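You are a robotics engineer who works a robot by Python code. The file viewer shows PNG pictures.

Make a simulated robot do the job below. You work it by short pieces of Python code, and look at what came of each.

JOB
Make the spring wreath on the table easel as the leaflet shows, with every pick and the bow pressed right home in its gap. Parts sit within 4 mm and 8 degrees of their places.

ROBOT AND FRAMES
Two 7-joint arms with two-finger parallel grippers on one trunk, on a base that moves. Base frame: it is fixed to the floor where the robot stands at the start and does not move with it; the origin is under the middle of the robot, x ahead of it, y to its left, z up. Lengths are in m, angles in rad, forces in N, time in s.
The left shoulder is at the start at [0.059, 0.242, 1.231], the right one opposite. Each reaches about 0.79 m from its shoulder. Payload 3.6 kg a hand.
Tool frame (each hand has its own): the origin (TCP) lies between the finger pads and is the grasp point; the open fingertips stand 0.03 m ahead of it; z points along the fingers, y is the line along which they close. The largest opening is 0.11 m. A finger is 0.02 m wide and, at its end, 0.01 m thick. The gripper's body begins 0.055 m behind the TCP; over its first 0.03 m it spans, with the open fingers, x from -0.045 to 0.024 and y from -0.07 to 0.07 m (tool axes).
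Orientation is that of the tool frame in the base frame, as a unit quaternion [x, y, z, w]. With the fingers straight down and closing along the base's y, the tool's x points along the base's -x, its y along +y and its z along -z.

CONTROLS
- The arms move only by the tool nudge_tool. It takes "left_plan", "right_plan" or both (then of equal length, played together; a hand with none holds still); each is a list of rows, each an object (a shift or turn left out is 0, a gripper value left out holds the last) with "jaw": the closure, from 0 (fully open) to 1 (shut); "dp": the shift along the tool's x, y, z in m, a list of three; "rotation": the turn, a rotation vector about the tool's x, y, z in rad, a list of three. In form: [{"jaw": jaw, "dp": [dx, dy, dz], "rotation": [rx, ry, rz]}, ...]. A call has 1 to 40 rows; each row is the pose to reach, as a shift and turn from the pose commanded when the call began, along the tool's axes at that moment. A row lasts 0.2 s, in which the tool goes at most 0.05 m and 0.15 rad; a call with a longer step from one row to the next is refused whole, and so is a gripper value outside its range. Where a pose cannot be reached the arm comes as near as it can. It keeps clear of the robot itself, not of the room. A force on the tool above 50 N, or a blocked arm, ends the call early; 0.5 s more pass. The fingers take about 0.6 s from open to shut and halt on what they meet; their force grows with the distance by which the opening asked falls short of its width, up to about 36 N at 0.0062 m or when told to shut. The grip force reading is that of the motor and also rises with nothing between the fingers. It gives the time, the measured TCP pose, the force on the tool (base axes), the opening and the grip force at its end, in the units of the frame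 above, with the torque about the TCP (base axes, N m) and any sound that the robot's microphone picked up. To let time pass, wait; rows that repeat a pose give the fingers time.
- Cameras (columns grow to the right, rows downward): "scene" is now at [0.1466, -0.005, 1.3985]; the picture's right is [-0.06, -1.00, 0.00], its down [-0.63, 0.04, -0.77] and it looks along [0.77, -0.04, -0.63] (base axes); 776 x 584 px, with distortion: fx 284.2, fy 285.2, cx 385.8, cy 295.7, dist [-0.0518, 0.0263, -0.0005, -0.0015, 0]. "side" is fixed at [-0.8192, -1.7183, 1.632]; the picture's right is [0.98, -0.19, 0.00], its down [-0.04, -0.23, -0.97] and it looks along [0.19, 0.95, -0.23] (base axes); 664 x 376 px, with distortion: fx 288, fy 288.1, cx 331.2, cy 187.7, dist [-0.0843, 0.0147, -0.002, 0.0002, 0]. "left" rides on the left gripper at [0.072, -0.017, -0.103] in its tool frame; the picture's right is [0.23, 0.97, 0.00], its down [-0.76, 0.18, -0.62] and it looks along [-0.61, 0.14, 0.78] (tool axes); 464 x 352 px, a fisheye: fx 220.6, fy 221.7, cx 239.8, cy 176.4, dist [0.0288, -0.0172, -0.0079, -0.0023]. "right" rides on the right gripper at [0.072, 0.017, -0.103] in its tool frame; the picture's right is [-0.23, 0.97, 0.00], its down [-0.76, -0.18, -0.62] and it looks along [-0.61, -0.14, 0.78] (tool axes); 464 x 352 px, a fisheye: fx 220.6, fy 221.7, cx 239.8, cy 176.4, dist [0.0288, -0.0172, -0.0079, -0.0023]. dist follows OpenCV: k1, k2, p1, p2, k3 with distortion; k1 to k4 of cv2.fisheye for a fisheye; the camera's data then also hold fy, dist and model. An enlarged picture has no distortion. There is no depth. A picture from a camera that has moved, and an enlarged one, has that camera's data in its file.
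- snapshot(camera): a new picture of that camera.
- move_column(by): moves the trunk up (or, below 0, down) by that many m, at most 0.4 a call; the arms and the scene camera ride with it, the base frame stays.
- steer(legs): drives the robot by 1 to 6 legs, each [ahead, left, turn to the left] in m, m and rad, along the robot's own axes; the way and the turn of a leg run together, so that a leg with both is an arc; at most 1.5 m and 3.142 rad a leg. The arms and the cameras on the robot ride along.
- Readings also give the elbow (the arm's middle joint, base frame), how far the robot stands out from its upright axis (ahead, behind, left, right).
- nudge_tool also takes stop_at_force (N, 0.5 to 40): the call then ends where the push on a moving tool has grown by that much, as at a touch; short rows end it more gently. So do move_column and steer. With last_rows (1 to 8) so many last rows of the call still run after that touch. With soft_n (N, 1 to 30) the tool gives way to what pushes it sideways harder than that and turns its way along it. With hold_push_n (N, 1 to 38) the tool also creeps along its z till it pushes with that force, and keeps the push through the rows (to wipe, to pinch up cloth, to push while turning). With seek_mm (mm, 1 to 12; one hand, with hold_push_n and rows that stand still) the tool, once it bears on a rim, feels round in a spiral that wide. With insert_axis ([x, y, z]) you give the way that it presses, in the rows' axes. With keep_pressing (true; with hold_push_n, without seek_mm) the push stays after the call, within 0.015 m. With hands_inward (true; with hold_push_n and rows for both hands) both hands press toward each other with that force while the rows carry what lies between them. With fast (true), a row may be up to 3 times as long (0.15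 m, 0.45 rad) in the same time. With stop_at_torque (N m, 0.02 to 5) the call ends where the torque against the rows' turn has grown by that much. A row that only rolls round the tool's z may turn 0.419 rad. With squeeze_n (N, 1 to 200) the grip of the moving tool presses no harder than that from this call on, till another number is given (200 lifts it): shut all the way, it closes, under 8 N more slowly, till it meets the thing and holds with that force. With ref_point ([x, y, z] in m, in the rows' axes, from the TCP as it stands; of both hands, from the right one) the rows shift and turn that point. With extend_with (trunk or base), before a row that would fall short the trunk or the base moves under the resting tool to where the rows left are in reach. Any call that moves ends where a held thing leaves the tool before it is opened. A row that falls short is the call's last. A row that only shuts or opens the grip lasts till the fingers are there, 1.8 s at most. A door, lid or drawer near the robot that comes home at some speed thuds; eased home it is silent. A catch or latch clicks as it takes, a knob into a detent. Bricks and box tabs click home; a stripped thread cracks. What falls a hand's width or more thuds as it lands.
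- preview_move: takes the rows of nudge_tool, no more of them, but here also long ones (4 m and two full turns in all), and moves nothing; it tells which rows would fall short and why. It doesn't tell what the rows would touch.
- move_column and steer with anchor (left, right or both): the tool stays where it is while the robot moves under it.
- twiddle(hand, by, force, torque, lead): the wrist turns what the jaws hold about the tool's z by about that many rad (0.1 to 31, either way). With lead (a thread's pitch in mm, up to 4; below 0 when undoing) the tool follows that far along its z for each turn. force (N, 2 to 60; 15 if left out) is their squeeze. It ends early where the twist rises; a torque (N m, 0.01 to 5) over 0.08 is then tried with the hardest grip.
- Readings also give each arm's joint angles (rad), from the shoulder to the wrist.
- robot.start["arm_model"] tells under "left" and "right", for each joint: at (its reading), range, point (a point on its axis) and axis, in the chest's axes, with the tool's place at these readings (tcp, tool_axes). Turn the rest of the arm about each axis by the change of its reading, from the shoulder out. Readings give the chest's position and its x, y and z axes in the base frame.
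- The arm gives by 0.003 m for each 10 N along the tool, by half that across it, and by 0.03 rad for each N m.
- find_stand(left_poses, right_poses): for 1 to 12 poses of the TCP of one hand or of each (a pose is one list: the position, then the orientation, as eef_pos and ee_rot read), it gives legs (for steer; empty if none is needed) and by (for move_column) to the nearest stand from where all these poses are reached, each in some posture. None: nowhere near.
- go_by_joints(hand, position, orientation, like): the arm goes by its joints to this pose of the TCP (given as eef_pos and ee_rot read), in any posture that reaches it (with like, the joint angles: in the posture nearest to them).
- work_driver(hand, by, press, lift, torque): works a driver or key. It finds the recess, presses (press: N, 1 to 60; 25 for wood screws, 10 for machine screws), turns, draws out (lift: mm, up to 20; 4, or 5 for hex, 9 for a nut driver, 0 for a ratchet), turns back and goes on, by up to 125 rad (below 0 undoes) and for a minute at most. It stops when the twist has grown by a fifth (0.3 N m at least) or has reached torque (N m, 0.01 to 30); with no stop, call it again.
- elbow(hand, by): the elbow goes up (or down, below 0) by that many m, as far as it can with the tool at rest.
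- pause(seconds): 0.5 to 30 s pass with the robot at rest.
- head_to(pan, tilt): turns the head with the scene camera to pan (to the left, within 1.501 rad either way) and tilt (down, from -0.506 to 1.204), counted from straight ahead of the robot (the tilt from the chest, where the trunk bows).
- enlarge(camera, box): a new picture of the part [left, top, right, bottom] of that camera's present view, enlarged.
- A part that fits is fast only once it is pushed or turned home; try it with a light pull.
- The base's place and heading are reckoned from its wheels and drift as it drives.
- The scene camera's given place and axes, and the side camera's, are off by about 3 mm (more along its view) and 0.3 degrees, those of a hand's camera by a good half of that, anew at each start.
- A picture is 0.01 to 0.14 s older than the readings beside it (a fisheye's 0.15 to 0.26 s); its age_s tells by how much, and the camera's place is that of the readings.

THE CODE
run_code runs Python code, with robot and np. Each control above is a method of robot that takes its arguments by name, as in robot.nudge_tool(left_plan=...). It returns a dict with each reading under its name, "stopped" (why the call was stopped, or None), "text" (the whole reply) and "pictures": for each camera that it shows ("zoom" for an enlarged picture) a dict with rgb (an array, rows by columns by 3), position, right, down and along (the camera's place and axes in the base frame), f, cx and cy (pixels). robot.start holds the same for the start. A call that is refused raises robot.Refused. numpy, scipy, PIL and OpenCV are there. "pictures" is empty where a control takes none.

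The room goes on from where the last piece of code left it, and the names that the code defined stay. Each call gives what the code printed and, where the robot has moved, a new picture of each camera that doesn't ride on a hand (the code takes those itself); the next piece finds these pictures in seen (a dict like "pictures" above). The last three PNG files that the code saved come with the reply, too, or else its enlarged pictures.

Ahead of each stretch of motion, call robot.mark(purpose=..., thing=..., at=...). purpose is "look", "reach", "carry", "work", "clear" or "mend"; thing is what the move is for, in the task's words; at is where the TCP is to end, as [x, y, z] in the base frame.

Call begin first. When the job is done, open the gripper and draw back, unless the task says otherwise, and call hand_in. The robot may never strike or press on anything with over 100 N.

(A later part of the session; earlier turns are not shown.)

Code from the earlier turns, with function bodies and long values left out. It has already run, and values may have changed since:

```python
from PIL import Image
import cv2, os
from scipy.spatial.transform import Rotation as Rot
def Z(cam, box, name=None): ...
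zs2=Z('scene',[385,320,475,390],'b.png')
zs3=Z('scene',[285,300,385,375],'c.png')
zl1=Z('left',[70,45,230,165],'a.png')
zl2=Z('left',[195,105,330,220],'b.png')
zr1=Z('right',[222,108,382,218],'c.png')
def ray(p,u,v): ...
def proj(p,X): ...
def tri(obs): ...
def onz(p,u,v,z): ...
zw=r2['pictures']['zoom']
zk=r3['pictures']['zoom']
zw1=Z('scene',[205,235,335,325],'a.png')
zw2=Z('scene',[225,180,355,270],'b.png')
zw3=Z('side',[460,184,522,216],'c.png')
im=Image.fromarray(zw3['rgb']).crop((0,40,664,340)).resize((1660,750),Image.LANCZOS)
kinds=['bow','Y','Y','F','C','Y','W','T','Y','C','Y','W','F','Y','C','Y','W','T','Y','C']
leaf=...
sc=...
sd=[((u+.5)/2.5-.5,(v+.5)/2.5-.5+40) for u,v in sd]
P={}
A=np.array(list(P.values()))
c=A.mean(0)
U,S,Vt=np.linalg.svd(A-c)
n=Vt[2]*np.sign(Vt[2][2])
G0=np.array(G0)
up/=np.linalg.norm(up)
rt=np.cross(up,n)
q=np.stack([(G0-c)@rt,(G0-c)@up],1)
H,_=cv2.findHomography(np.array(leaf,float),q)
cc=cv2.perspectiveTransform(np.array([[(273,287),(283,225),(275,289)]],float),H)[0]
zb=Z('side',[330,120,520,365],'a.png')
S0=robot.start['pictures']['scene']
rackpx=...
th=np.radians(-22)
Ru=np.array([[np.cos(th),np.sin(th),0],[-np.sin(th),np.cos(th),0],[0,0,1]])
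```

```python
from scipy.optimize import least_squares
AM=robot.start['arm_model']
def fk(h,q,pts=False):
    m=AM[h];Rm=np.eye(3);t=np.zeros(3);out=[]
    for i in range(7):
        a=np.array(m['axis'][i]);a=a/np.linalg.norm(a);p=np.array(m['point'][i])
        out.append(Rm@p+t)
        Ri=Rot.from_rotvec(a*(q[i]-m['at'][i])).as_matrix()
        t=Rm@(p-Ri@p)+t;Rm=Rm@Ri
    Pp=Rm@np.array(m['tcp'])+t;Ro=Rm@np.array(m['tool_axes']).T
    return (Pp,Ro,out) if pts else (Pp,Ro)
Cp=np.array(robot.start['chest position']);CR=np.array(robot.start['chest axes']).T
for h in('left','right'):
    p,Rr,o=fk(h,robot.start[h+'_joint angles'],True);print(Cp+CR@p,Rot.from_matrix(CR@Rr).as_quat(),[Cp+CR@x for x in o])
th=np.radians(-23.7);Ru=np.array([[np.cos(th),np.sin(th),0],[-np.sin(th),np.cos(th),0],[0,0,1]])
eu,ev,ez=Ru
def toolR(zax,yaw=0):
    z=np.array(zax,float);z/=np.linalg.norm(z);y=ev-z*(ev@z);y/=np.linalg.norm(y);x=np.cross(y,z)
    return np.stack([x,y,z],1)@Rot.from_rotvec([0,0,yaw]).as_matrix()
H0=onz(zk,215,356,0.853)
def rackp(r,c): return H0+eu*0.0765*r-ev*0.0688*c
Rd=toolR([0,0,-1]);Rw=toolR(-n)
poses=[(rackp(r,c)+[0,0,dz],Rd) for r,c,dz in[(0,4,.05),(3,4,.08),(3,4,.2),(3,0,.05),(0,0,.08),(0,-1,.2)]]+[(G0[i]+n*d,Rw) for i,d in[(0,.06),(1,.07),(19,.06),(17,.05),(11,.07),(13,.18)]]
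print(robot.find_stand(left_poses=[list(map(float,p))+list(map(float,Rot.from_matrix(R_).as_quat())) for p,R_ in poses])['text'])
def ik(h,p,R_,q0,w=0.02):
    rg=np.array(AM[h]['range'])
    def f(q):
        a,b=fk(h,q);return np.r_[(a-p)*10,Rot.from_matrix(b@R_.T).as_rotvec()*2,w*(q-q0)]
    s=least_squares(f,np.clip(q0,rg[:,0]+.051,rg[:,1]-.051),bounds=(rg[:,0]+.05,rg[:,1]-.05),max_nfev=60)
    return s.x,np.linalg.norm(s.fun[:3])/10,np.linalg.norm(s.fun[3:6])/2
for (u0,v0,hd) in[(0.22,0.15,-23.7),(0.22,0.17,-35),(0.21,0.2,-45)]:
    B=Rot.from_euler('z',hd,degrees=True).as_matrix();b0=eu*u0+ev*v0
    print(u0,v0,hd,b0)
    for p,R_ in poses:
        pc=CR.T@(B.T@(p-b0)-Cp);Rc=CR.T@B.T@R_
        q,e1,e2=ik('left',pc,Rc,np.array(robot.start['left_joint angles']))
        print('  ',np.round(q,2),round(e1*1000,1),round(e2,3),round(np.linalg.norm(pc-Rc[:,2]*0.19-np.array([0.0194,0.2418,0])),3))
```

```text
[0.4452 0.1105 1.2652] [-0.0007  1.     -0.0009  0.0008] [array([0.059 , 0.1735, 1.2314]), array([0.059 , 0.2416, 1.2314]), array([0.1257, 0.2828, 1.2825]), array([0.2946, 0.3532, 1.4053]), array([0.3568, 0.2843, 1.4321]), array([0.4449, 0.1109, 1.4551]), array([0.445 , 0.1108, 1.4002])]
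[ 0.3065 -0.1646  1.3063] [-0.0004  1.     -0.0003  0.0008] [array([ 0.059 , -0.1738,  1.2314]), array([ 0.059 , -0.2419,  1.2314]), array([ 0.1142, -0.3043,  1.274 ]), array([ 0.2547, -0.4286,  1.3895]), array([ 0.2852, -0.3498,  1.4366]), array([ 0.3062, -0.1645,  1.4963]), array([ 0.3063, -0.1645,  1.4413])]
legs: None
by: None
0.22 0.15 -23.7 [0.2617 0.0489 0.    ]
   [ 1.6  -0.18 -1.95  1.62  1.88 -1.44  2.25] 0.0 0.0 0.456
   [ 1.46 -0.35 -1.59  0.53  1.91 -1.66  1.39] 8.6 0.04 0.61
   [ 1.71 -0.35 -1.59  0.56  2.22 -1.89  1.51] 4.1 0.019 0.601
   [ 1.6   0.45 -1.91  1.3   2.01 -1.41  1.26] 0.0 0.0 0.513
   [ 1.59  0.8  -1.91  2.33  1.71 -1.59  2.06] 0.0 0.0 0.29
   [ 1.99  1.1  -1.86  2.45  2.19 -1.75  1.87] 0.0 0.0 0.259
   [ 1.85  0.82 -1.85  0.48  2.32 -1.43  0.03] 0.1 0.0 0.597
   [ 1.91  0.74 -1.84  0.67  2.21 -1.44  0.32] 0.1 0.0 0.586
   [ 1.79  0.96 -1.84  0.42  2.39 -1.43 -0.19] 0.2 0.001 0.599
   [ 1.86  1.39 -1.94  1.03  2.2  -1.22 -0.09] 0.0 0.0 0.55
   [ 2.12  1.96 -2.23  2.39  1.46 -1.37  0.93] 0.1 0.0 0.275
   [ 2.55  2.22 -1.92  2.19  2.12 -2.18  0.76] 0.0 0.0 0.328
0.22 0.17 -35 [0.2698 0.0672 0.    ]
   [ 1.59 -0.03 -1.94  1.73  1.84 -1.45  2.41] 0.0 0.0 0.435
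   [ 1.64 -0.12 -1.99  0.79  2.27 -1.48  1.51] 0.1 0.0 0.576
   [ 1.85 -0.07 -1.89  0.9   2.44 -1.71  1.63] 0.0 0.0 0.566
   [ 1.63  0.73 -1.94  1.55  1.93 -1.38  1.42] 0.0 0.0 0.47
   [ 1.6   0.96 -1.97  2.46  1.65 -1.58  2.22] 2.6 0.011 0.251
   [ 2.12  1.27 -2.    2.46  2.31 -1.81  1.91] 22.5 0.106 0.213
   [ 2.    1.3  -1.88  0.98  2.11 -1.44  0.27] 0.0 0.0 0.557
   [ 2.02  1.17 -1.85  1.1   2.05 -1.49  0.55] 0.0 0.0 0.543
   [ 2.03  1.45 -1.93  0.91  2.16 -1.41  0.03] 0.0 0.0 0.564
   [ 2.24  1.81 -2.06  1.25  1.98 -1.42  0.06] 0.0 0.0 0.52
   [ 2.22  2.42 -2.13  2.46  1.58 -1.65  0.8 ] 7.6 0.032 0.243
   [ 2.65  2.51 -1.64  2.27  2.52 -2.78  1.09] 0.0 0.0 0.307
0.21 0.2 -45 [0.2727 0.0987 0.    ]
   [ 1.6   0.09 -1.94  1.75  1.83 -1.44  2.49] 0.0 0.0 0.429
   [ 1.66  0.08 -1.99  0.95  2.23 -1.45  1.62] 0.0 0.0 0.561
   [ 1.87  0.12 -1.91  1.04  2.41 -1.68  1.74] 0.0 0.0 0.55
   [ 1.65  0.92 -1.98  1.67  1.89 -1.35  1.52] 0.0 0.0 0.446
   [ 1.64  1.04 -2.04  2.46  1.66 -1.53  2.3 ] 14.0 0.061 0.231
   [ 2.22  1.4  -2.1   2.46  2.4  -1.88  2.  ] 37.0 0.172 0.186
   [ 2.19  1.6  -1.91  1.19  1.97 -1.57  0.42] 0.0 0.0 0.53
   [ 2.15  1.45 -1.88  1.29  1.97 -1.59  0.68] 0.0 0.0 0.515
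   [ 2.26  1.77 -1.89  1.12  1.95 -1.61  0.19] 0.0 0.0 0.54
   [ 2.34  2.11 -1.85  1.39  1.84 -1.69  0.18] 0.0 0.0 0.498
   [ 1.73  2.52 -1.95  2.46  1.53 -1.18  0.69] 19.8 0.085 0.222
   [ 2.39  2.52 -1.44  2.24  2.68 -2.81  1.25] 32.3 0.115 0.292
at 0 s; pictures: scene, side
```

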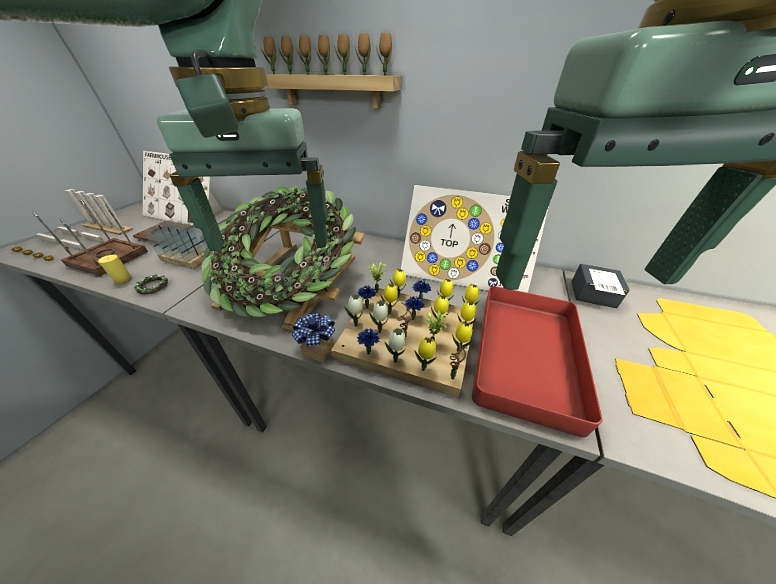

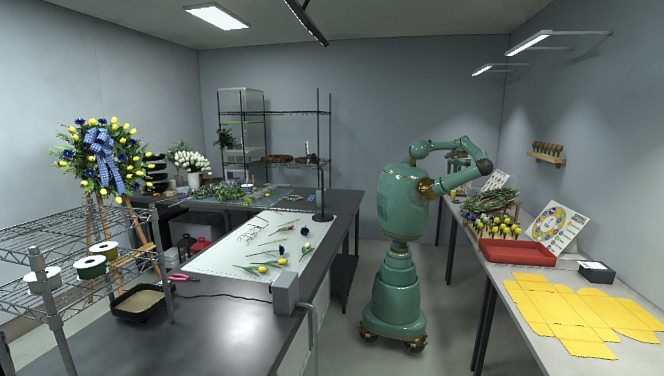

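```python
from PIL import ImageDraw
def ringfit(p,X,search=1.0,rad=0.0086):
    uv=proj(p,X)[0];dep=(X-p['position'])@p['along']
    if dep<=0: return None
    r=p['f']*rad/dep*np.linalg.norm(X-p['position'])/dep
    h,w=p['rgb'].shape[:2]
    if not(0<uv[0]<w and 0<uv[1]<h): return None
    s=int(r*(1.6+search))+3;x0,y0=max(0,int(uv[0])-s),max(0,int(uv[1])-s)
    cr=p['rgb'][y0:int(uv[1])+s,x0:int(uv[0])+s].astype(np.float32)
    k=max(1,int(round(50/r)));cr=cv2.resize(cr,None,fx=k,fy=k,interpolation=cv2.INTER_CUBIC)
    mn=cr.min(2);mx=cr.max(2);sc_=np.where((mx-mn)<0.33*mx,mn,mn*0.6)
    top=np.percentile(sc_,99.3);m=(sc_>0.55*top).astype(np.uint8)
    cs,hi=cv2.findContours(m,cv2.RETR_CCOMP,cv2.CHAIN_APPROX_NONE);best=None
    if hi is None: return None
    for i,c_ in enumerate(cs):
        if hi[0][i][3]!=-1 or hi[0][i][2]==-1 or len(c_)<20: continue
        pts=c_[:,0].astype(np.float32)
        for it in range(4):
            e=cv2.fitEllipse(pts);a=np.radians(e[2]);d=c_[:,0]-np.array(e[0])
            rr=np.hypot((d@[np.cos(a),np.sin(a)])/(e[1][0]/2+1e-6),(d@[-np.sin(a),np.cos(a)])/(e[1][1]/2+1e-6))
            keep=np.abs(rr-1)<max(0.04,0.12-0.03*it)
            if keep.sum()<15: break
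            pts=c_[keep,0].astype(np.float32)
        maj=max(e[1])/2/k;cx_=(e[0][0]+.5)/k-.5+x0;cy_=(e[0][1]+.5)/k-.5+y0
        if 0.65*r<maj<1.35*r and keep.mean()>0.7:
            dd=np.hypot(cx_-uv[0],cy_-uv[1])
            if best is None or dd<best['d']: best=dict(uv=np.array([cx_,cy_]),d=dd,maj=maj,mnr=min(e[1])/2/k,ang=e[2],q=keep.mean(),r=r)
    return best
OBS=[]  # (camera, stand, picture meta, point id, u, v, weight, tool pose)
def meta(p): return {k:v for k,v in p.items() if k!='rgb'}
def addrings(cam,stand,p,G,ids=range(20),tool=None,search=1.0,name=None):
    im=Image.fromarray(p['rgb']);dr=ImageDraw.Draw(im);got=[]
    for i in ids:
        f=ringfit(p,G[i],search)
        if f:
            OBS.append(dict(cam=cam,stand=stand,p=meta(p),id=i,uv=f['uv'],tool=tool,fit=f));got.append((i,round(f['d'],1),round(f['maj']/f['r'],2)))
            u,v=f['uv'];dr.line([u-4,v,u+4,v],fill='red');dr.line([u,v-4,u,v+4],fill='red');dr.text((u+f['maj'],v),str(i),fill='yellow')
    if name: im.save(name)
    return got
def tp(r,h='left'): return np.array(r[h+'_eef_pos']),Rot.from_quat(r[h+'_ee_rot']).as_matrix()
T0=tp(robot.start)
print(addrings('scene',0,zw1,G0,name='a.png'));print(addrings('scene',0,zw2,G0))
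zsa=Z('side',[460,186,495,214]);zsb=Z('side',[484,184,519,210])
print(addrings('side',0,zsa,G0,name='b.png'));print(addrings('side',0,zsb,G0))
zl3=Z('left',[235,165,315,225]);print(addrings('left',0,zl3,G0,tool=T0,search=1.5,name='c.png'))
for uv in[(330,125),(327,150),(320,172),(300,182),(305,205),(316,245),(328,300)]:
    o,d=ray(zb,*uv);t=-(o[:2]@d[:2])/(d[:2]@d[:2]);X=o+t*d;print(uv,X,np.hypot(*X[:2]))
```

```text
[(7, np.float64(4.1), np.float64(0.97)), (8, np.float64(4.3), np.float64(0.96)), (9, np.float64(4.7), np.float64(0.96)), (10, np.float64(4.8), np.float64(0.94)), (11, np.float64(5.1), np.float64(0.93)), (12, np.float64(3.7), np.float64(0.92)), (13, np.float64(4.2), np.float64(0.92)), (14, np.float64(4.4), np.float64(0.9)), (15, np.float64(4.2), np.float64(0.9)), (16, np.float64(3.5), np.float64(0.89))]
[(0, np.float64(3.1), np.float64(0.89)), (1, np.float64(3.2), np.float64(0.9)), (2, np.float64(3.3), np.float64(0.91)), (5, np.float64(4.3), np.float64(0.93)), (7, np.float64(4.4), np.float64(0.97)), (8, np.float64(4.6), np.float64(0.96)), (14, np.float64(4.7), np.float64(0.9)), (16, np.float64(3.8), np.float64(0.9)), (18, np.float64(3.1), np.float64(0.88)), (19, np.float64(3.2), np.float64(0.88))]
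[(6, np.float64(0.4), np.float64(1.01)), (9, np.float64(3.2), np.float64(0.96)), (10, np.float64(2.9), np.float64(0.96)), (11, np.float64(2.9), np.float64(0.96)), (16, np.float64(3.1), np.float64(0.98)), (17, np.float64(1.4), np.float64(1.0)), (18, np.float64(3.0), np.float64(0.97))]
[(1, np.float64(2.6), np.float64(0.98)), (2, np.float64(3.1), np.float64(0.97)), (4, np.float64(42.9), np.float64(0.98)), (5, np.float64(3.1), np.float64(0.96)), (18, np.float64(3.3), np.float64(0.97))]
[(9, np.float64(4.8), np.float64(0.99)), (10, np.float64(6.3), np.float64(0.99)), (11, np.float64(5.6), np.float64(0.98)), (12, np.float64(6.0), np.float64(0.96)), (13, np.float64(7.0), np.float64(0.95))]
(330, 125) [ 0.1519 -0.0907  1.0979] 0.17692217446155145
(327, 150) [ 0.1487 -0.0883  0.9791] 0.17298372070129756
(320, 172) [ 0.1302 -0.0753  0.8681] 0.15042282267750484
(300, 182) [ 0.0573 -0.0297  0.8044] 0.06455596255557366
(305, 205) [ 0.0833 -0.0449  0.6906] 0.0946146841550981
(316, 245) [ 0.137  -0.08    0.4922] 0.1586532672431986
(328, 300) [ 0.198  -0.1265  0.2118] 0.23491680172758192
at 0 s; pictures: a.png, b.png, c.png
```

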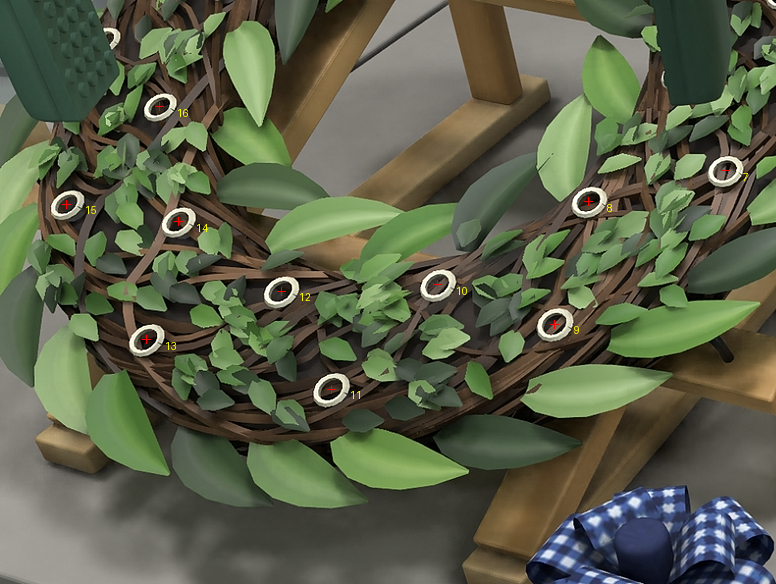

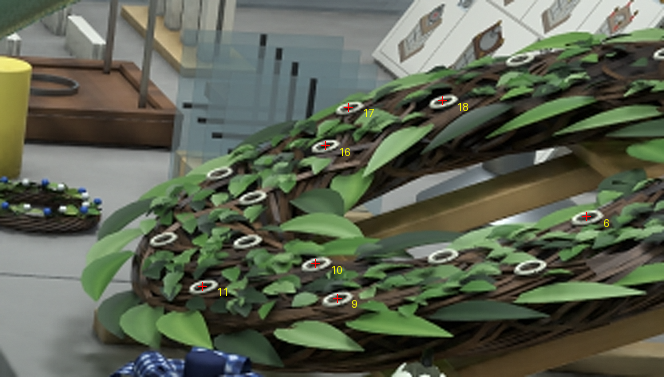

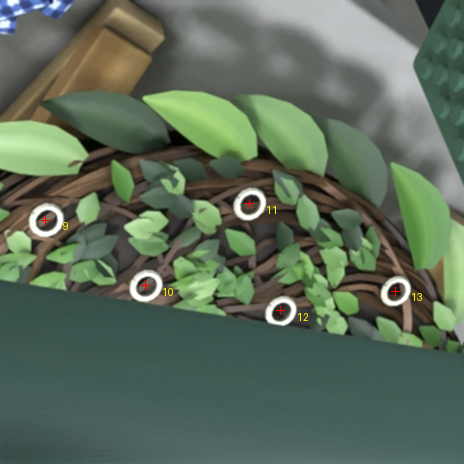

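```python
OBS=[o for o in OBS if o['fit']['d']<15]
robot.mark(purpose='reach',thing='the picks in the rack',at=[0.675,-0.143,1.263])
r=robot.steer(legs=[[0.230,-0.017,-0.412]]);print(r['text'])
r=robot.head_to(pan=0.70,tilt=0.75);print(r['text'])
RA=r
```

```text
t: 3.9
left_eef_pos: [0.6735, -0.1485, 1.2651]
left_ee_rot: [0.211, 0.978, 0.0, -0.001]
left_ft_force: [-0.3, 0.3, 0.8]
left_torque: [0.02, -0.04, -0.01]
left_gripper_width: 0.11
left_grip_force: 0.0
left_joint angles: [2.334, 0.454, -1.752, 1.576, 2.859, -2.08, 1.808]
left_elbow: [0.6359, 0.1345, 1.4045]
right_eef_pos: [0.4334, -0.3413, 1.3054]
right_ee_rot: [0.211, 0.977, 0.0, 0.0]
right_ft_force: [0.6, -0.1, 0.3]
right_torque: [0.01, 0.02, -0.01]
right_gripper_width: 0.11
right_grip_force: 0.0
right_joint angles: [2.337, 0.731, -1.377, 2.012, -1.737, 2.405, -2.601]
right_elbow: [0.2756, -0.5589, 1.3888]
trunk travel left (down, up): [-0.346, 0.417]
robot x, y, heading: [0.2191, -0.0607, -0.426]
stands out: [0.501, 0.304, 0.422, 0.495]
chest position: [0.2571, -0.0797, 1.2335]
chest axes: [[0.9055, -0.4101, -0.1092], [0.4126, 0.9109, -0.0001], [0.0995, -0.045, 0.994]]
head pan, tilt: [-0.058, 0.688]
t: 5.4
left_eef_pos: [0.6737, -0.1487, 1.265]
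left_ee_rot: [0.211, 0.978, 0.0, -0.001]
left_ft_force: [0.8, 0.3, 0.1]
left_torque: [0.02, -0.02, -0.01]
left_gripper_width: 0.11
left_grip_force: 0.0
left_joint angles: [2.334, 0.454, -1.752, 1.576, 2.859, -2.08, 1.808]
left_elbow: [0.6359, 0.1345, 1.4045]
right_eef_pos: [0.4335, -0.3415, 1.3053]
right_ee_rot: [0.211, 0.977, 0.0, -0.001]
right_ft_force: [-0.7, 0.0, 0.6]
right_torque: [-0.01, -0.02, 0.03]
right_gripper_width: 0.11
right_grip_force: 0.1
right_joint angles: [2.337, 0.731, -1.377, 2.012, -1.737, 2.405, -2.601]
right_elbow: [0.2756, -0.5589, 1.3888]
trunk travel left (down, up): [-0.346, 0.417]
robot x, y, heading: [0.2191, -0.0606, -0.426]
stands out: [0.501, 0.304, 0.422, 0.495]
chest position: [0.2573, -0.0799, 1.2335]
chest axes: [[0.9054, -0.4101, -0.1094], [0.4126, 0.9109, 0.0], [0.0997, -0.0452, 0.994]]
head pan, tilt: [0.7, 0.752]
at 5 s; pictures: scene, side
```

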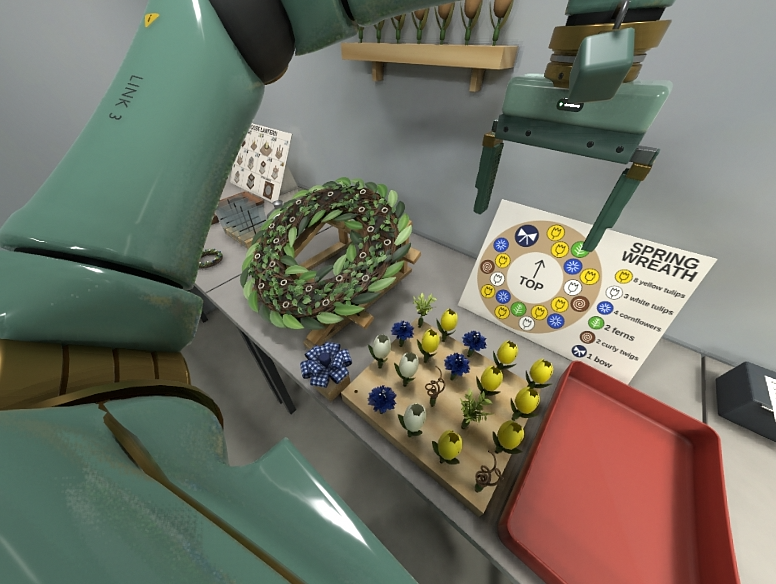

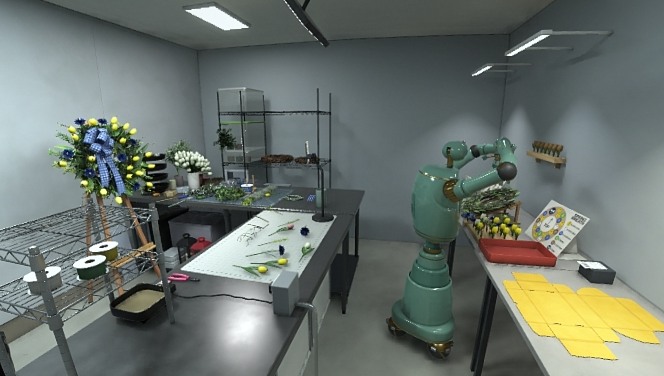

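```python
SA=seen['scene'];print(meta(SA))
TA=tp(RA)
za1=Z('scene',[245,235,375,330]);za2=Z('scene',[280,178,410,273])
print(addrings('scene',1,za1,G0,search=1.5,name='a.png'));print(addrings('scene',1,za2,G0,search=1.5,name='b.png'))
LA=robot.snapshot(camera='left')['pictures']['left'];RAc=robot.snapshot(camera='right')['pictures']['right']
Image.fromarray(np.hstack([LA['rgb'],RAc['rgb']])).resize((1856,704),Image.LANCZOS).save('c.png')
```

```text
{'position': array([ 0.3569, -0.067 ,  1.3931]), 'right': array([ 0.2716, -0.9624, -0.0003]), 'down': array([-0.6573, -0.1853, -0.7305]), 'along': array([ 0.703 ,  0.1986, -0.6829]), 'f': 284.2, 'cx': 385.8, 'cy': 295.7, 'fy': 285.2, 'dist': array([-0.0518,  0.0263, -0.0005, -0.0015,  0.    ]), 'model': 'radial', 'age_s': 0.036}
[(6, np.float64(22.5), np.float64(0.97)), (7, np.float64(15.9), np.float64(0.97)), (8, np.float64(14.3), np.float64(0.96)), (9, np.float64(13.4), np.float64(0.97)), (10, np.float64(13.7), np.float64(0.96)), (11, np.float64(12.8), np.float64(0.95)), (12, np.float64(13.7), np.float64(0.94)), (13, np.float64(14.2), np.float64(0.93)), (14, np.float64(15.0), np.float64(0.92)), (15, np.float64(14.9), np.float64(0.9)), (16, np.float64(15.4), np.float64(0.92))]
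[(0, np.float64(17.5), np.float64(0.91)), (1, np.float64(17.6), np.float64(0.93)), (2, np.float64(17.6), np.float64(0.94)), (3, np.float64(23.2), np.float64(0.95)), (4, np.float64(21.5), np.float64(0.96)), (5, np.float64(15.9), np.float64(0.95)), (6, np.float64(22.2), np.float64(0.96)), (18, np.float64(16.1), np.float64(0.91)), (19, np.float64(16.3), np.float64(0.9))]
at 5 s; pictures: a.png, b.png, c.png
```

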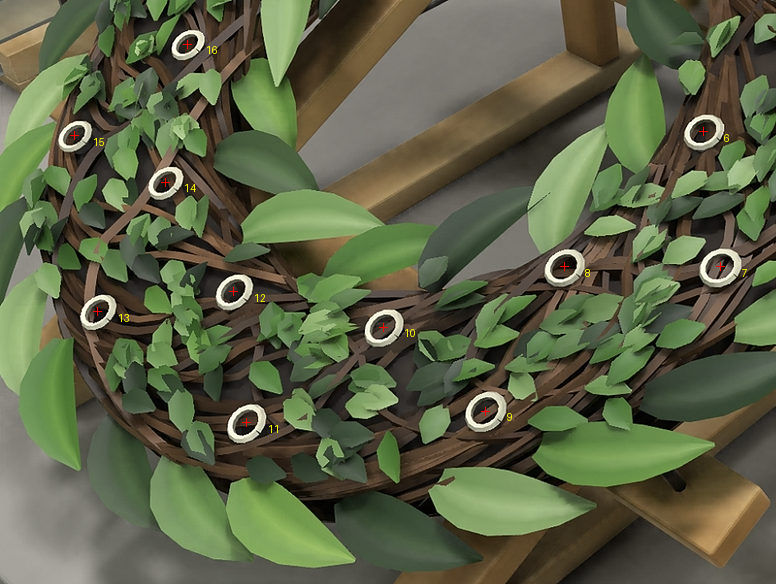

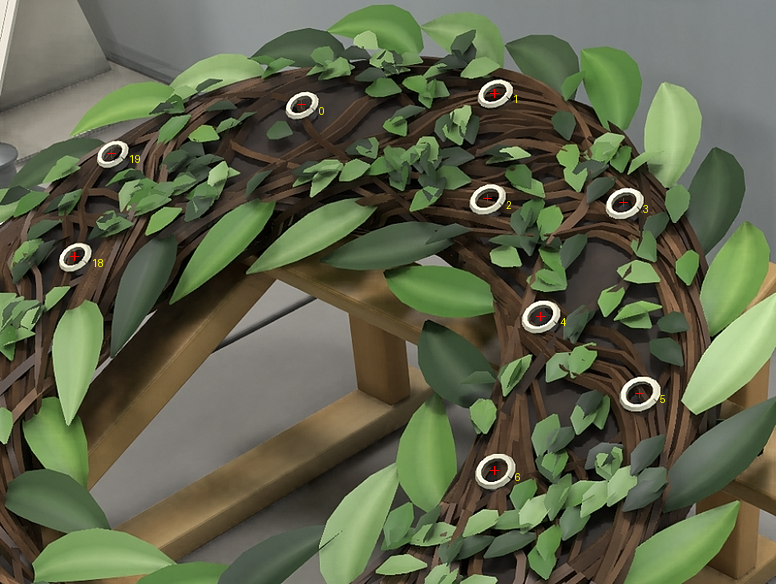

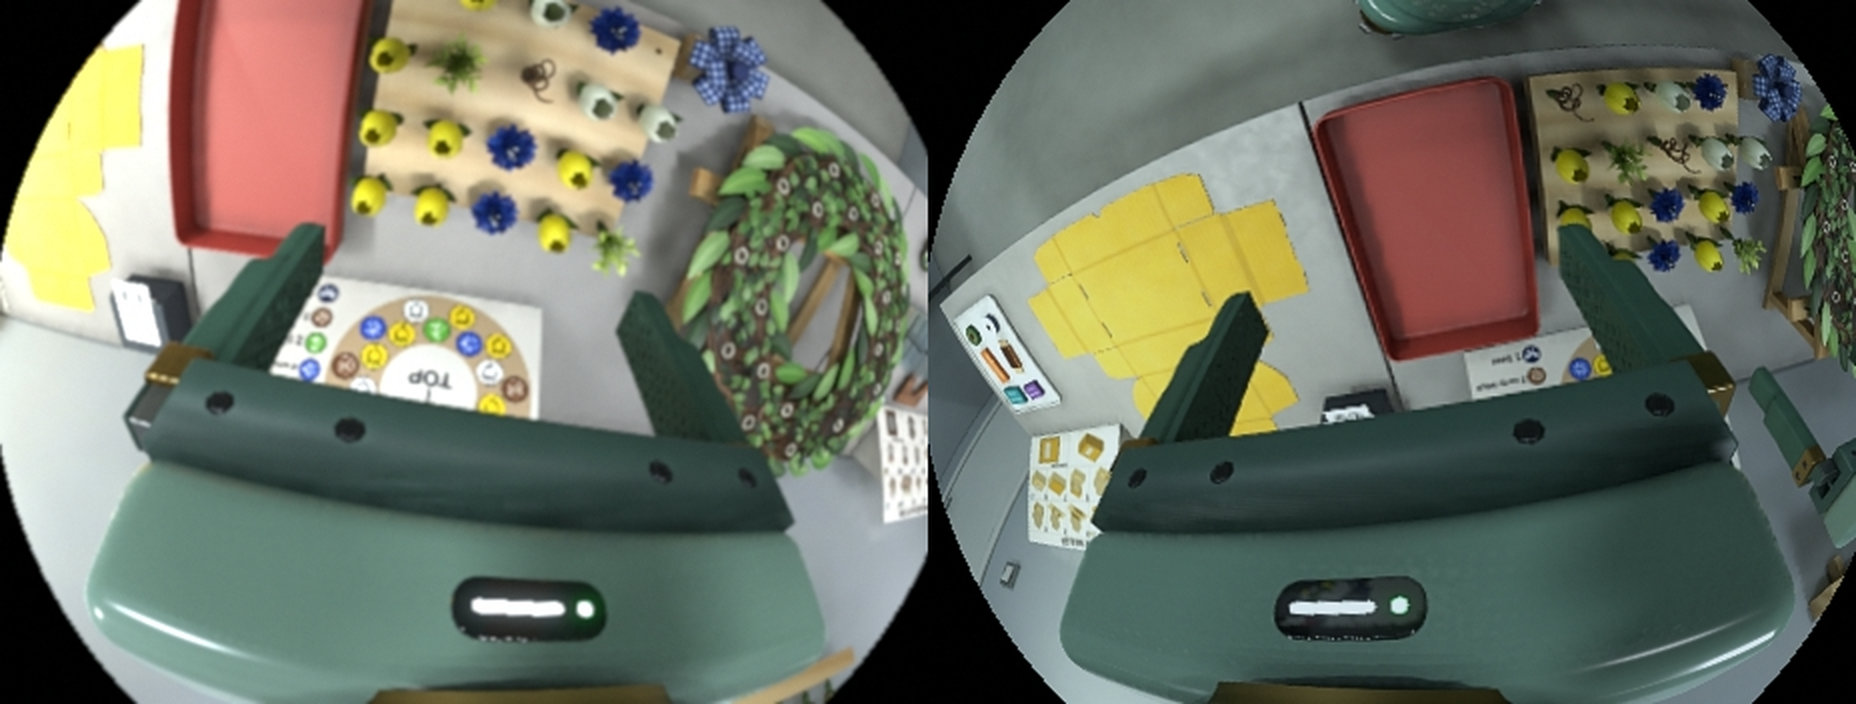

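```python
za3=Z('scene',[245,190,345,290]);print(addrings('scene',1,za3,G0,search=1.5))
for box in([355,75,440,160],[352,150,437,235],[400,80,460,170]):
    z=Z('left',box);print(z['f'],addrings('left',1,z,G0,tool=TA,search=2.0,name='a.png' if box[1]==75 else None))
zra=Z('scene',[335,370,465,467],'b.png');zrb=Z('scene',[415,400,545,520],'c.png')
```

```text
[(0, np.float64(17.3), np.float64(0.91)), (8, np.float64(13.8), np.float64(0.96)), (12, np.float64(13.3), np.float64(0.94)), (13, np.float64(13.8), np.float64(0.92)), (14, np.float64(14.5), np.float64(0.92)), (15, np.float64(14.6), np.float64(0.91)), (16, np.float64(15.0), np.float64(0.92)), (17, np.float64(16.5), np.float64(0.9)), (18, np.float64(15.9), np.float64(0.91)), (19, np.float64(16.0), np.float64(0.9))]
533.9 [(5, np.float64(11.1), np.float64(0.89)), (6, np.float64(15.5), np.float64(0.87)), (7, np.float64(12.7), np.float64(0.89)), (8, np.float64(13.9), np.float64(0.84)), (9, np.float64(15.5), np.float64(0.82)), (10, np.float64(15.8), np.float64(0.79)), (11, np.float64(18.6), np.float64(0.75)), (12, np.float64(17.8), np.float64(0.74)), (13, np.float64(19.9), np.float64(0.7)), (14, np.float64(19.2), np.float64(0.71)), (16, np.float64(17.8), np.float64(0.71)), (17, np.float64(18.7), np.float64(0.69)), (18, np.float64(16.6), np.float64(0.71))]
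641.9 [(0, np.float64(17.4), np.float64(0.75)), (1, np.float64(15.2), np.float64(0.79)), (2, np.float64(15.4), np.float64(0.81)), (3, np.float64(17.8), np.float64(0.84)), (4, np.float64(17.7), np.float64(0.85)), (5, np.float64(13.3), np.float64(0.89)), (6, np.float64(18.7), np.float64(0.86)), (19, np.float64(18.5), np.float64(0.69))]
505.2 [(10, np.float64(15.0), np.float64(0.79)), (11, np.float64(17.7), np.float64(0.75)), (12, np.float64(16.9), np.float64(0.74)), (13, np.float64(18.9), np.float64(0.71)), (14, np.float64(18.4), np.float64(0.71)), (16, np.float64(17.0), np.float64(0.71)), (17, np.float64(17.8), np.float64(0.69)), (18, np.float64(15.8), np.float64(0.71))]
at 5 s; pictures: a.png, b.png, c.png
```

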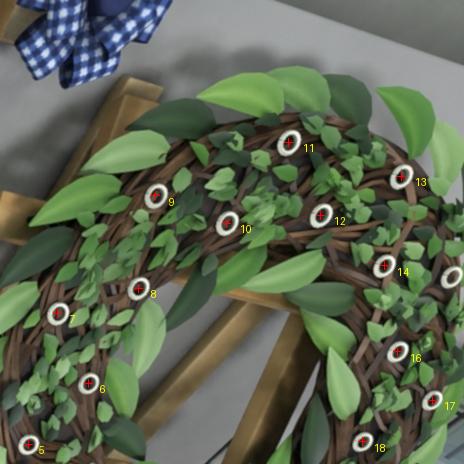

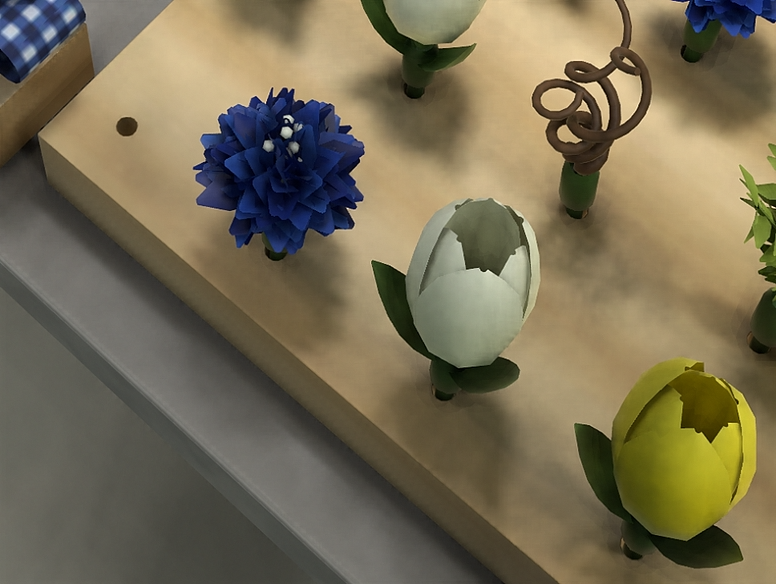

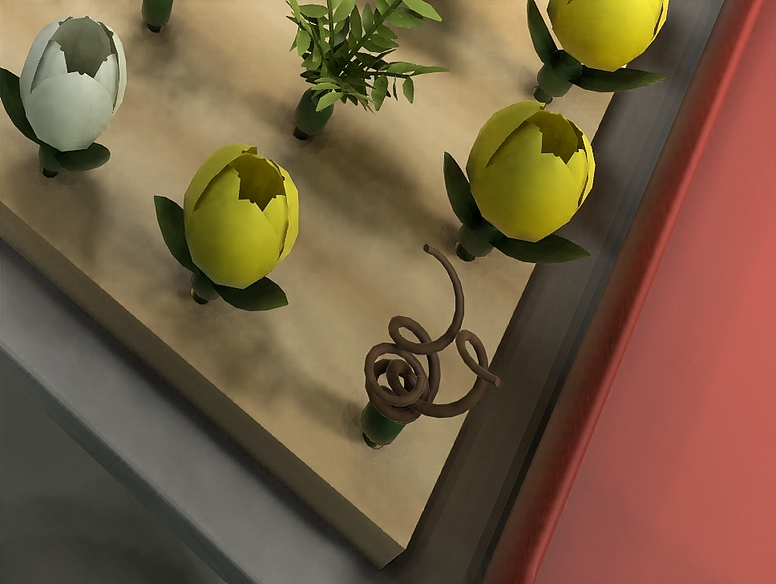

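```python
def blob(p,uv,s=14,dark=True):
    u,v=map(int,uv);cr=p['rgb'][v-s:v+s+1,u-s:u+s+1].astype(float).sum(2)
    bg=np.median(cr);w=np.clip((bg-cr)/(bg-cr.min())-0.4,0,0.2);yy,xx=np.mgrid[-s:s+1,-s:s+1]
    return np.array([u+(w*xx).sum()/w.sum(),v+(w*yy).sum()/w.sum()])
def addpt(cam,stand,p,id,uv,sig=None): OBS.append(dict(cam=cam,stand=stand,p=meta(p),id=id,uv=np.array(uv,float),sig=sig))
addpt('scene',0,zs3,'H',blob(zs3,(452,353),20));addpt('left',0,zl2,'H',blob(zl2,(50,105),9));addpt('scene',1,zra,'H',blob(zra,(127,126),20))
zla=Z('left',[290,2,370,82],'a.png')
zlb=Z('left',[170,0,300,130],'b.png')
zrc=Z('right',[295,30,425,140],'c.png')
```

```text
at 5 s; pictures: a.png, b.png, c.png
```

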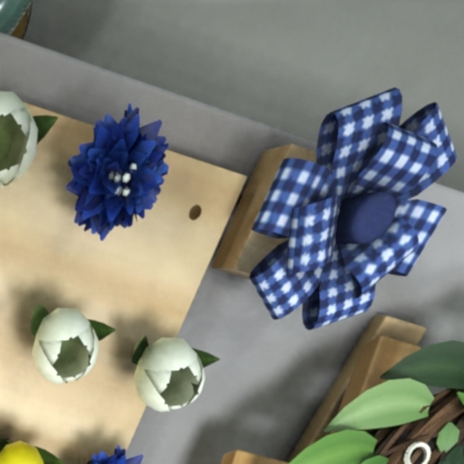

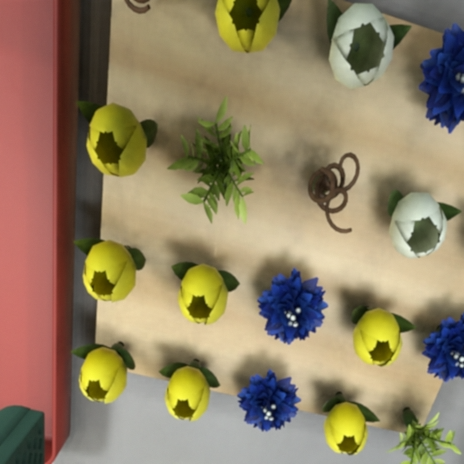

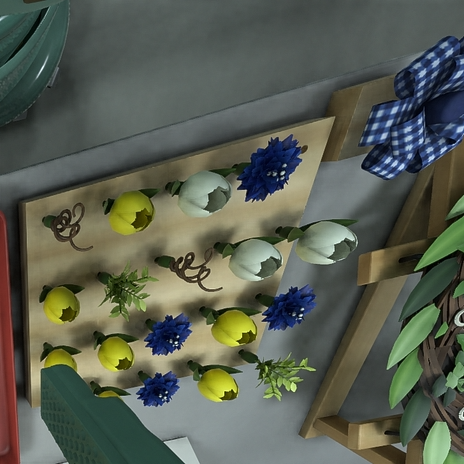

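```python
addpt('left',1,zla,'H',blob(zla,(195,212),12))
addpt('left',1,zla,'K1',(246.5,176),1.5);addpt('scene',1,zra,'K1',(38,134),2);addpt('scene',0,zs3,'K1',(361,387),2);addpt('left',0,zl2,'K1',(92,85),1.5);addpt('right',1,zrc,'K1',(335,117),1.5)
addpt('scene',1,zrb,'K2',(405,549),2);addpt('right',1,zrc,'K2',(26,200),1.5);addpt('left',0,zl1,'K2',(188,147),1.5);addpt('right',0,zr1,'K2',(55,135),1.5);addpt('scene',0,zk,'K2',(648,512),2)
def headfit(p,uv,col='Y',show=False):
    hsv=cv2.cvtColor(p['rgb'],cv2.COLOR_RGB2HSV).astype(int)
    if col=='Y': m=(hsv[...,0]>=23)&(hsv[...,0]<=36)&(hsv[...,1]>150)&(hsv[...,2]>40)
    else: m=(hsv[...,1]<60)&(hsv[...,2]>90)
    m=cv2.morphologyEx(m.astype(np.uint8),cv2.MORPH_CLOSE,np.ones((3,3)));m=cv2.morphologyEx(m,cv2.MORPH_OPEN,np.ones((3,3)))
    cs,_=cv2.findContours(m,cv2.RETR_EXTERNAL,cv2.CHAIN_APPROX_NONE)
    c_=max(cs,key=lambda c:cv2.pointPolygonTest(cv2.convexHull(c),(float(uv[0]),float(uv[1])),True))
    h=cv2.convexHull(c_);M=cv2.moments(h);return np.array([M['m10']/M['m00'],M['m01']/M['m00']]),np.sqrt(M['m00']/np.pi)
zrd=Z('scene',[435,300,565,430],'a.png')
for cam,st,p,lst in[('left',1,zlb,{'Y14':(115,140),'Y24':(108,270),'Y34':(103,375),'Y23':(203,294),'Y33':(187,392),'Y21':(378,337),'Y31':(346,428)}),
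                    ('right',1,zrc,{'Y03':(131,213),'Y14':(62,305),'Y23':(115,353),'Y21':(235,328),'Y31':(218,385)}),
                    ('scene',1,zrb,{'Y03':(240,215),'Y14':(530,170)}),
                    ('scene',0,zs2,{'Y03':(360,235),'Y14':(665,100)}),
                    ('left',0,zl1,{'Y03':(238,242),'Y14':(148,263),'Y24':(135,317),'Y34':(125,365)}),
                    ('right',0,zr1,{'Y03':(136,200),'Y14':(58,247),'Y24':(46,298),'Y23':(101,304)})]:
    for k,uv in lst.items():
        c_,rr=headfit(p,uv);print(cam,st,k,c_-uv,round(rr,1));addpt(cam,st,p,k,c_,rr*0.04)
```

```text
left 1 Y14 [1.2618 0.2928] 32.7
left 1 Y24 [1.3778 0.0518] 28.4
left 1 Y34 [-0.2889 -1.9946] 25.3
left 1 Y23 [-0.643  -0.5908] 26.7
left 1 Y33 [ 0.1207 -0.684 ] 24.1
left 1 Y21 [-0.7817 -0.2075] 26.0
left 1 Y31 [-0.3268 -1.3518] 23.1
right 1 Y03 [-0.0703 -0.6264] 21.5
right 1 Y14 [-1.2278 -0.2232] 17.7
right 1 Y23 [0.3986 0.6395] 17.1
right 1 Y21 [-0.9674 -0.2029] 19.6
right 1 Y31 [-0.1795 -0.3946] 17.3
scene 1 Y03 [ 0.6037 -0.2138] 63.5
scene 1 Y14 [-0.165  0.339] 65.5
scene 0 Y03 [ 0.1092 -1.0579] 81.9
scene 0 Y14 [1.682  0.0223] 79.0
left 0 Y03 [-0.1039 -1.1887] 21.8
left 0 Y14 [-0.1646 -1.6076] 23.0
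left 0 Y24 [-0.0731 -0.2904] 21.5
left 0 Y34 [-1.4595 -1.297 ] 19.6
right 0 Y03 [0.1167 0.6192] 19.0
right 0 Y14 [-0.2724  1.6208] 18.2
right 0 Y24 [-0.4952  0.6616] 17.1
right 0 Y23 [-0.544   2.6355] 17.0
at 5 s; pictures: a.png
```

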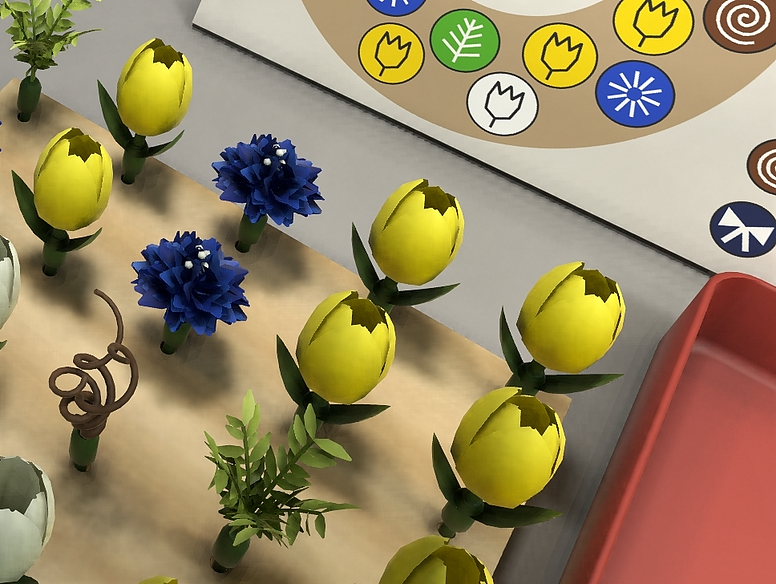

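```python
for k,uv in {'Y31':(154,87),'Y21':(73,178),'Y33':(417,232),'Y23':(346,347),'Y34':(571,317),'Y24':(508,448)}.items():
    c_,rr=headfit(zrd,uv);addpt('scene',1,zrd,k,c_,rr*0.04)
CAMS=['scene','left','right','side']
BASE={0:np.array([0.0019,-0.0012,0]),1:np.array([0.2191,-0.0606,0])}
CAL={c:np.zeros(6) for c in CAMS};ST={0:np.zeros(3)};PT={}
REF=1
def corr(p,cam,stand=None,cal=None,st=None,ex=None):
    cal=CAL if cal is None else cal;st=ST if st is None else st
    e=cal[cam] if ex is None else cal[cam]+ex
    M=np.stack([p['right'],p['down'],p['along']],1);U_,_,V_=np.linalg.svd(M);M=U_@V_
    pos=p['position']+M@e[:3];M=M@Rot.from_rotvec(e[3:]).as_matrix()
    if stand is not None and stand!=REF and cam!='side':
        s=st[stand];Rz=Rot.from_rotvec([0,0,s[2]]).as_matrix();b=BASE[stand]
        pos=Rz@(pos-b)+b+[s[0],s[1],0];M=Rz@M
    q_=dict(p);q_.update(position=pos,right=M[:,0],down=M[:,1],along=M[:,2]);return q_
def BA(verbose=True):
    global NRM,CEN
    ids=sorted({o['id'] for o in OBS},key=str);sts=sorted({o['stand'] for o in OBS}-{REF})
    views={}
    for o in OBS:
        o['vk']=(o['cam'],o['stand'],tuple(np.round(o['p']['position'],4)),tuple(np.round(o['p']['along'],4)))
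        views.setdefault(o['vk'],[]).append(o)
    vks=list(views)
    for i in ids:
        if i not in PT: PT[i]=tri([(corr(o['p'],o['cam'],o['stand']),*o['uv']) for o in OBS if o['id']==i])[0]
    pre={}
    for k in vks:
        L=views[k];xy=np.array([[(o['uv'][0]-o['p']['cx'])/o['p']['f'],(o['uv'][1]-o['p']['cy'])/o['p']['f']] for o in L])
        sg=np.array([(o.get('sig') or max(0.35,0.02*o['fit']['maj'] if 'fit' in o else 0.5))/o['p']['f'] for o in L])
        pre[k]=(xy,sg,[ids.index(o['id']) for o in L])
    ridx=[ids.index(i) for i in range(20)]
    x0=np.r_[np.concatenate([CAL[c] for c in CAMS]),np.concatenate([ST.get(s,np.zeros(3)) for s in sts]),np.zeros(6*len(vks)),np.concatenate([PT[i] for i in ids])]
    ns=24+3*len(sts);nv=ns+6*len(vks)
    sig={'scene':[.002,.002,.004]+[.004]*3,'left':[.0012,.0012,.002]+[.0025]*3,'right':[.0012,.0012,.002]+[.0025]*3,'side':[.01]*3+[.015]*3}
    def un(x): return {c:x[6*i:6*i+6] for i,c in enumerate(CAMS)},{s:x[24+3*i:27+3*i] for i,s in enumerate(sts)},x[ns:nv].reshape(-1,6),x[nv:].reshape(-1,3)
    def f(x,det=False):
        cal,st,ex,X=un(x);res=[];D={}
        for j,k in enumerate(vks):
            xy,sg,ix=pre[k];q_=corr(views[k][0]['p'],k[0],k[1],cal,st,ex[j]);d=X[ix]-q_['position']
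            e=(np.stack([d@q_['right'],d@q_['down']],1)/(d@q_['along'])[:,None]-xy)/sg[:,None];D[k]=e
            e=e/np.sqrt(np.sqrt(1+(e**2).sum(1,keepdims=True)/4));res.append(e.ravel())
        if det: return D
        for c in CAMS: res.append(cal[c]/sig[c])
        for s in sts: res.append(st[s]/[.01,.01,.02])
        res.append((ex/np.array([.0002]*3+[.0005]*3)).ravel())
        A=X[ridx]-X[ridx].mean(0);nn=np.linalg.svd(A)[2][2];res.append(A@(nn*np.sign(nn[2]))/0.0002)
        return np.concatenate(res)
    s=least_squares(f,x0,x_scale=1e-3,max_nfev=25);cal,st,ex,X=un(s.x)
    CAL.update(cal);ST.update(st);PT.update(dict(zip(ids,X)))
    A=X[ridx];CEN=A.mean(0);NRM=np.linalg.svd(A-CEN)[2][2];NRM*=np.sign(NRM[2])
    if verbose:
        sd_=np.sqrt(np.diag(np.linalg.inv(s.jac.T@s.jac)))
        for i,c in enumerate(CAMS): print(c,cal[c]*1000,'sd',np.round(sd_[6*i:6*i+6]*1000,1))
        print(st)
        for k,e in f(s.x,True).items(): print(k[:3],len(e),round(float(np.sqrt((e**2).mean())),2),round(float(np.abs(e).max()),1))
        print('n',NRM,np.degrees(np.arccos(NRM[2])),np.degrees(np.arctan2(-NRM[1],-NRM[0])),'pt sd',sd_[nv:nv+3]*1000)
BA()
for k,v in PT.items(): print(k,v,Ru@v)
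```

```text
scene [ 2.8026  0.0863  3.1113 -2.0552 -0.4841 -3.6461] sd [0.8 1.  1.2 1.3 1.5 1.3]
left [-1.4799 -0.5264  0.622   3.0183  0.6414  0.8644] sd [0.8 0.9 1.4 1.3 1.4 1.4]
right [ 0.1612  0.5011 -2.1467 -1.8151  1.1628 -2.4214] sd [1.  1.  1.3 1.8 1.8 1.8]
side [-10.1012   0.6697  -0.083   -1.258    5.1002   3.1962] sd [4.6 4.1 6.6 1.5 1.7 1.8]
{0: array([ 0.0016,  0.002 , -0.0093])}
('scene', 0, (np.float64(0.1466), np.float64(-0.005), np.float64(1.3985))) 25 0.36 1.0
('side', 0, (np.float64(-0.8192), np.float64(-1.7183), np.float64(1.632))) 11 0.33 0.8
('left', 0, (np.float64(0.3737), np.float64(0.0948), np.float64(1.3691))) 12 2.0 9.2
('scene', 1, (np.float64(0.3569), np.float64(-0.067), np.float64(1.3931))) 41 0.32 1.0
('left', 1, (np.float64(0.6015), np.float64(-0.1321), np.float64(1.3687))) 38 0.22 0.7
('right', 1, (np.float64(0.3747), np.float64(-0.2952), np.float64(1.4094))) 7 0.59 1.1
('right', 0, (np.float64(0.2344), np.float64(-0.1469), np.float64(1.4078))) 5 0.47 1.0
n [-0.3719  0.1638  0.9137] 23.979999833417747 -23.77565935967809 pt sd [2.9439 2.0559 2.165 ]
0 [1.0895 0.3071 1.0423] [0.8742 0.7191 1.0423]
1 [1.0892 0.2054 1.0604] [0.9148 0.6259 1.0604]
10 [0.8003 0.249  0.935 ] [0.6327 0.5496 0.935 ]
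11 [0.7569 0.2932 0.9094] [0.5752 0.5727 0.9094]
12 [0.8122 0.3273 0.9258] [0.6122 0.6261 0.9258]
13 [0.7999 0.3911 0.9094] [0.5753 0.6796 0.9094]
14 [0.8619 0.389  0.935 ] [0.6329 0.7026 0.935 ]
15 [0.8845 0.452  0.9328] [0.6282 0.7694 0.9328]
16 [0.9333 0.4145 0.9594] [0.688  0.7547 0.9594]
17 [0.9835 0.4568 0.9724] [0.717  0.8136 0.9724]
18 [1.0038 0.3958 0.9915] [0.76   0.7659 0.9915]
19 [1.0659 0.404  1.0153] [0.8136 0.7984 1.0153]
2 [1.028  0.1888 1.0385] [0.8654 0.5861 1.0385]
3 [1.0227 0.1227 1.0482] [0.8871 0.5234 1.0482]
4 [0.9649 0.1434 1.021 ] [0.8259 0.5191 1.021 ]
5 [0.927  0.0883 1.0154] [0.8133 0.4535 1.0154]
6 [0.891  0.1397 0.9916] [0.7597 0.4861 0.9916]
7 [0.8324 0.1133 0.9724] [0.7167 0.4384 0.9724]
8 [0.8297 0.1791 0.9595] [0.6877 0.4975 0.9595]
9 [0.769  0.1897 0.9329] [0.6279 0.4828 0.9329]
H [0.6208 0.0675 0.8521] [0.5413 0.3113 0.8521]
K1 [0.6094 0.096  0.8516] [0.5194 0.3329 0.8516]
K2 [ 0.4806 -0.1924  0.8568] [0.5174 0.017  0.8568]
Y03 [ 0.5416 -0.1225  0.9218] [0.5451 0.1055 0.9218]
Y14 [ 0.583  -0.2155  0.9217] [0.6204 0.037  0.9217]
Y21 [ 0.7337 -0.0593  0.9229] [0.6956 0.2406 0.9229]
Y23 [ 0.679  -0.1836  0.9222] [0.6955 0.1048 0.9222]
Y24 [ 0.6511 -0.2451  0.9226] [0.6947 0.0373 0.9226]
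Y31 [ 0.801  -0.0894  0.9238] [0.7694 0.2401 0.9238]
Y33 [ 0.745  -0.2126  0.9257] [0.7676 0.1048 0.9257]
Y34 [ 0.7186 -0.2749  0.9237] [0.7685 0.0371 0.9237]
at 5 s; pictures: none, as the robot has not moved
```

```python
for o in OBS:
    if o['cam']=='left' and o['stand']==0: print(o['id'],proj(corr(o['p'],'left',0),PT[o['id']])[0]-o['uv'])
```

```text
9 [ 0.4362 -0.2512]
10 [ 0.265  -0.0459]
11 [ 0.2527 -0.0557]
12 [0.2269 0.2797]
13 [0.3176 0.0801]
H [0.4885 0.2268]
K1 [-2.9001 13.943 ]
K2 [-1.5374 -1.1799]
Y03 [0.0148 0.5791]
Y14 [0.6348 0.6044]
Y24 [0.4357 0.748 ]
Y34 [0.1357 0.6984]
at 5 s; pictures: none, as the robot has not moved
```

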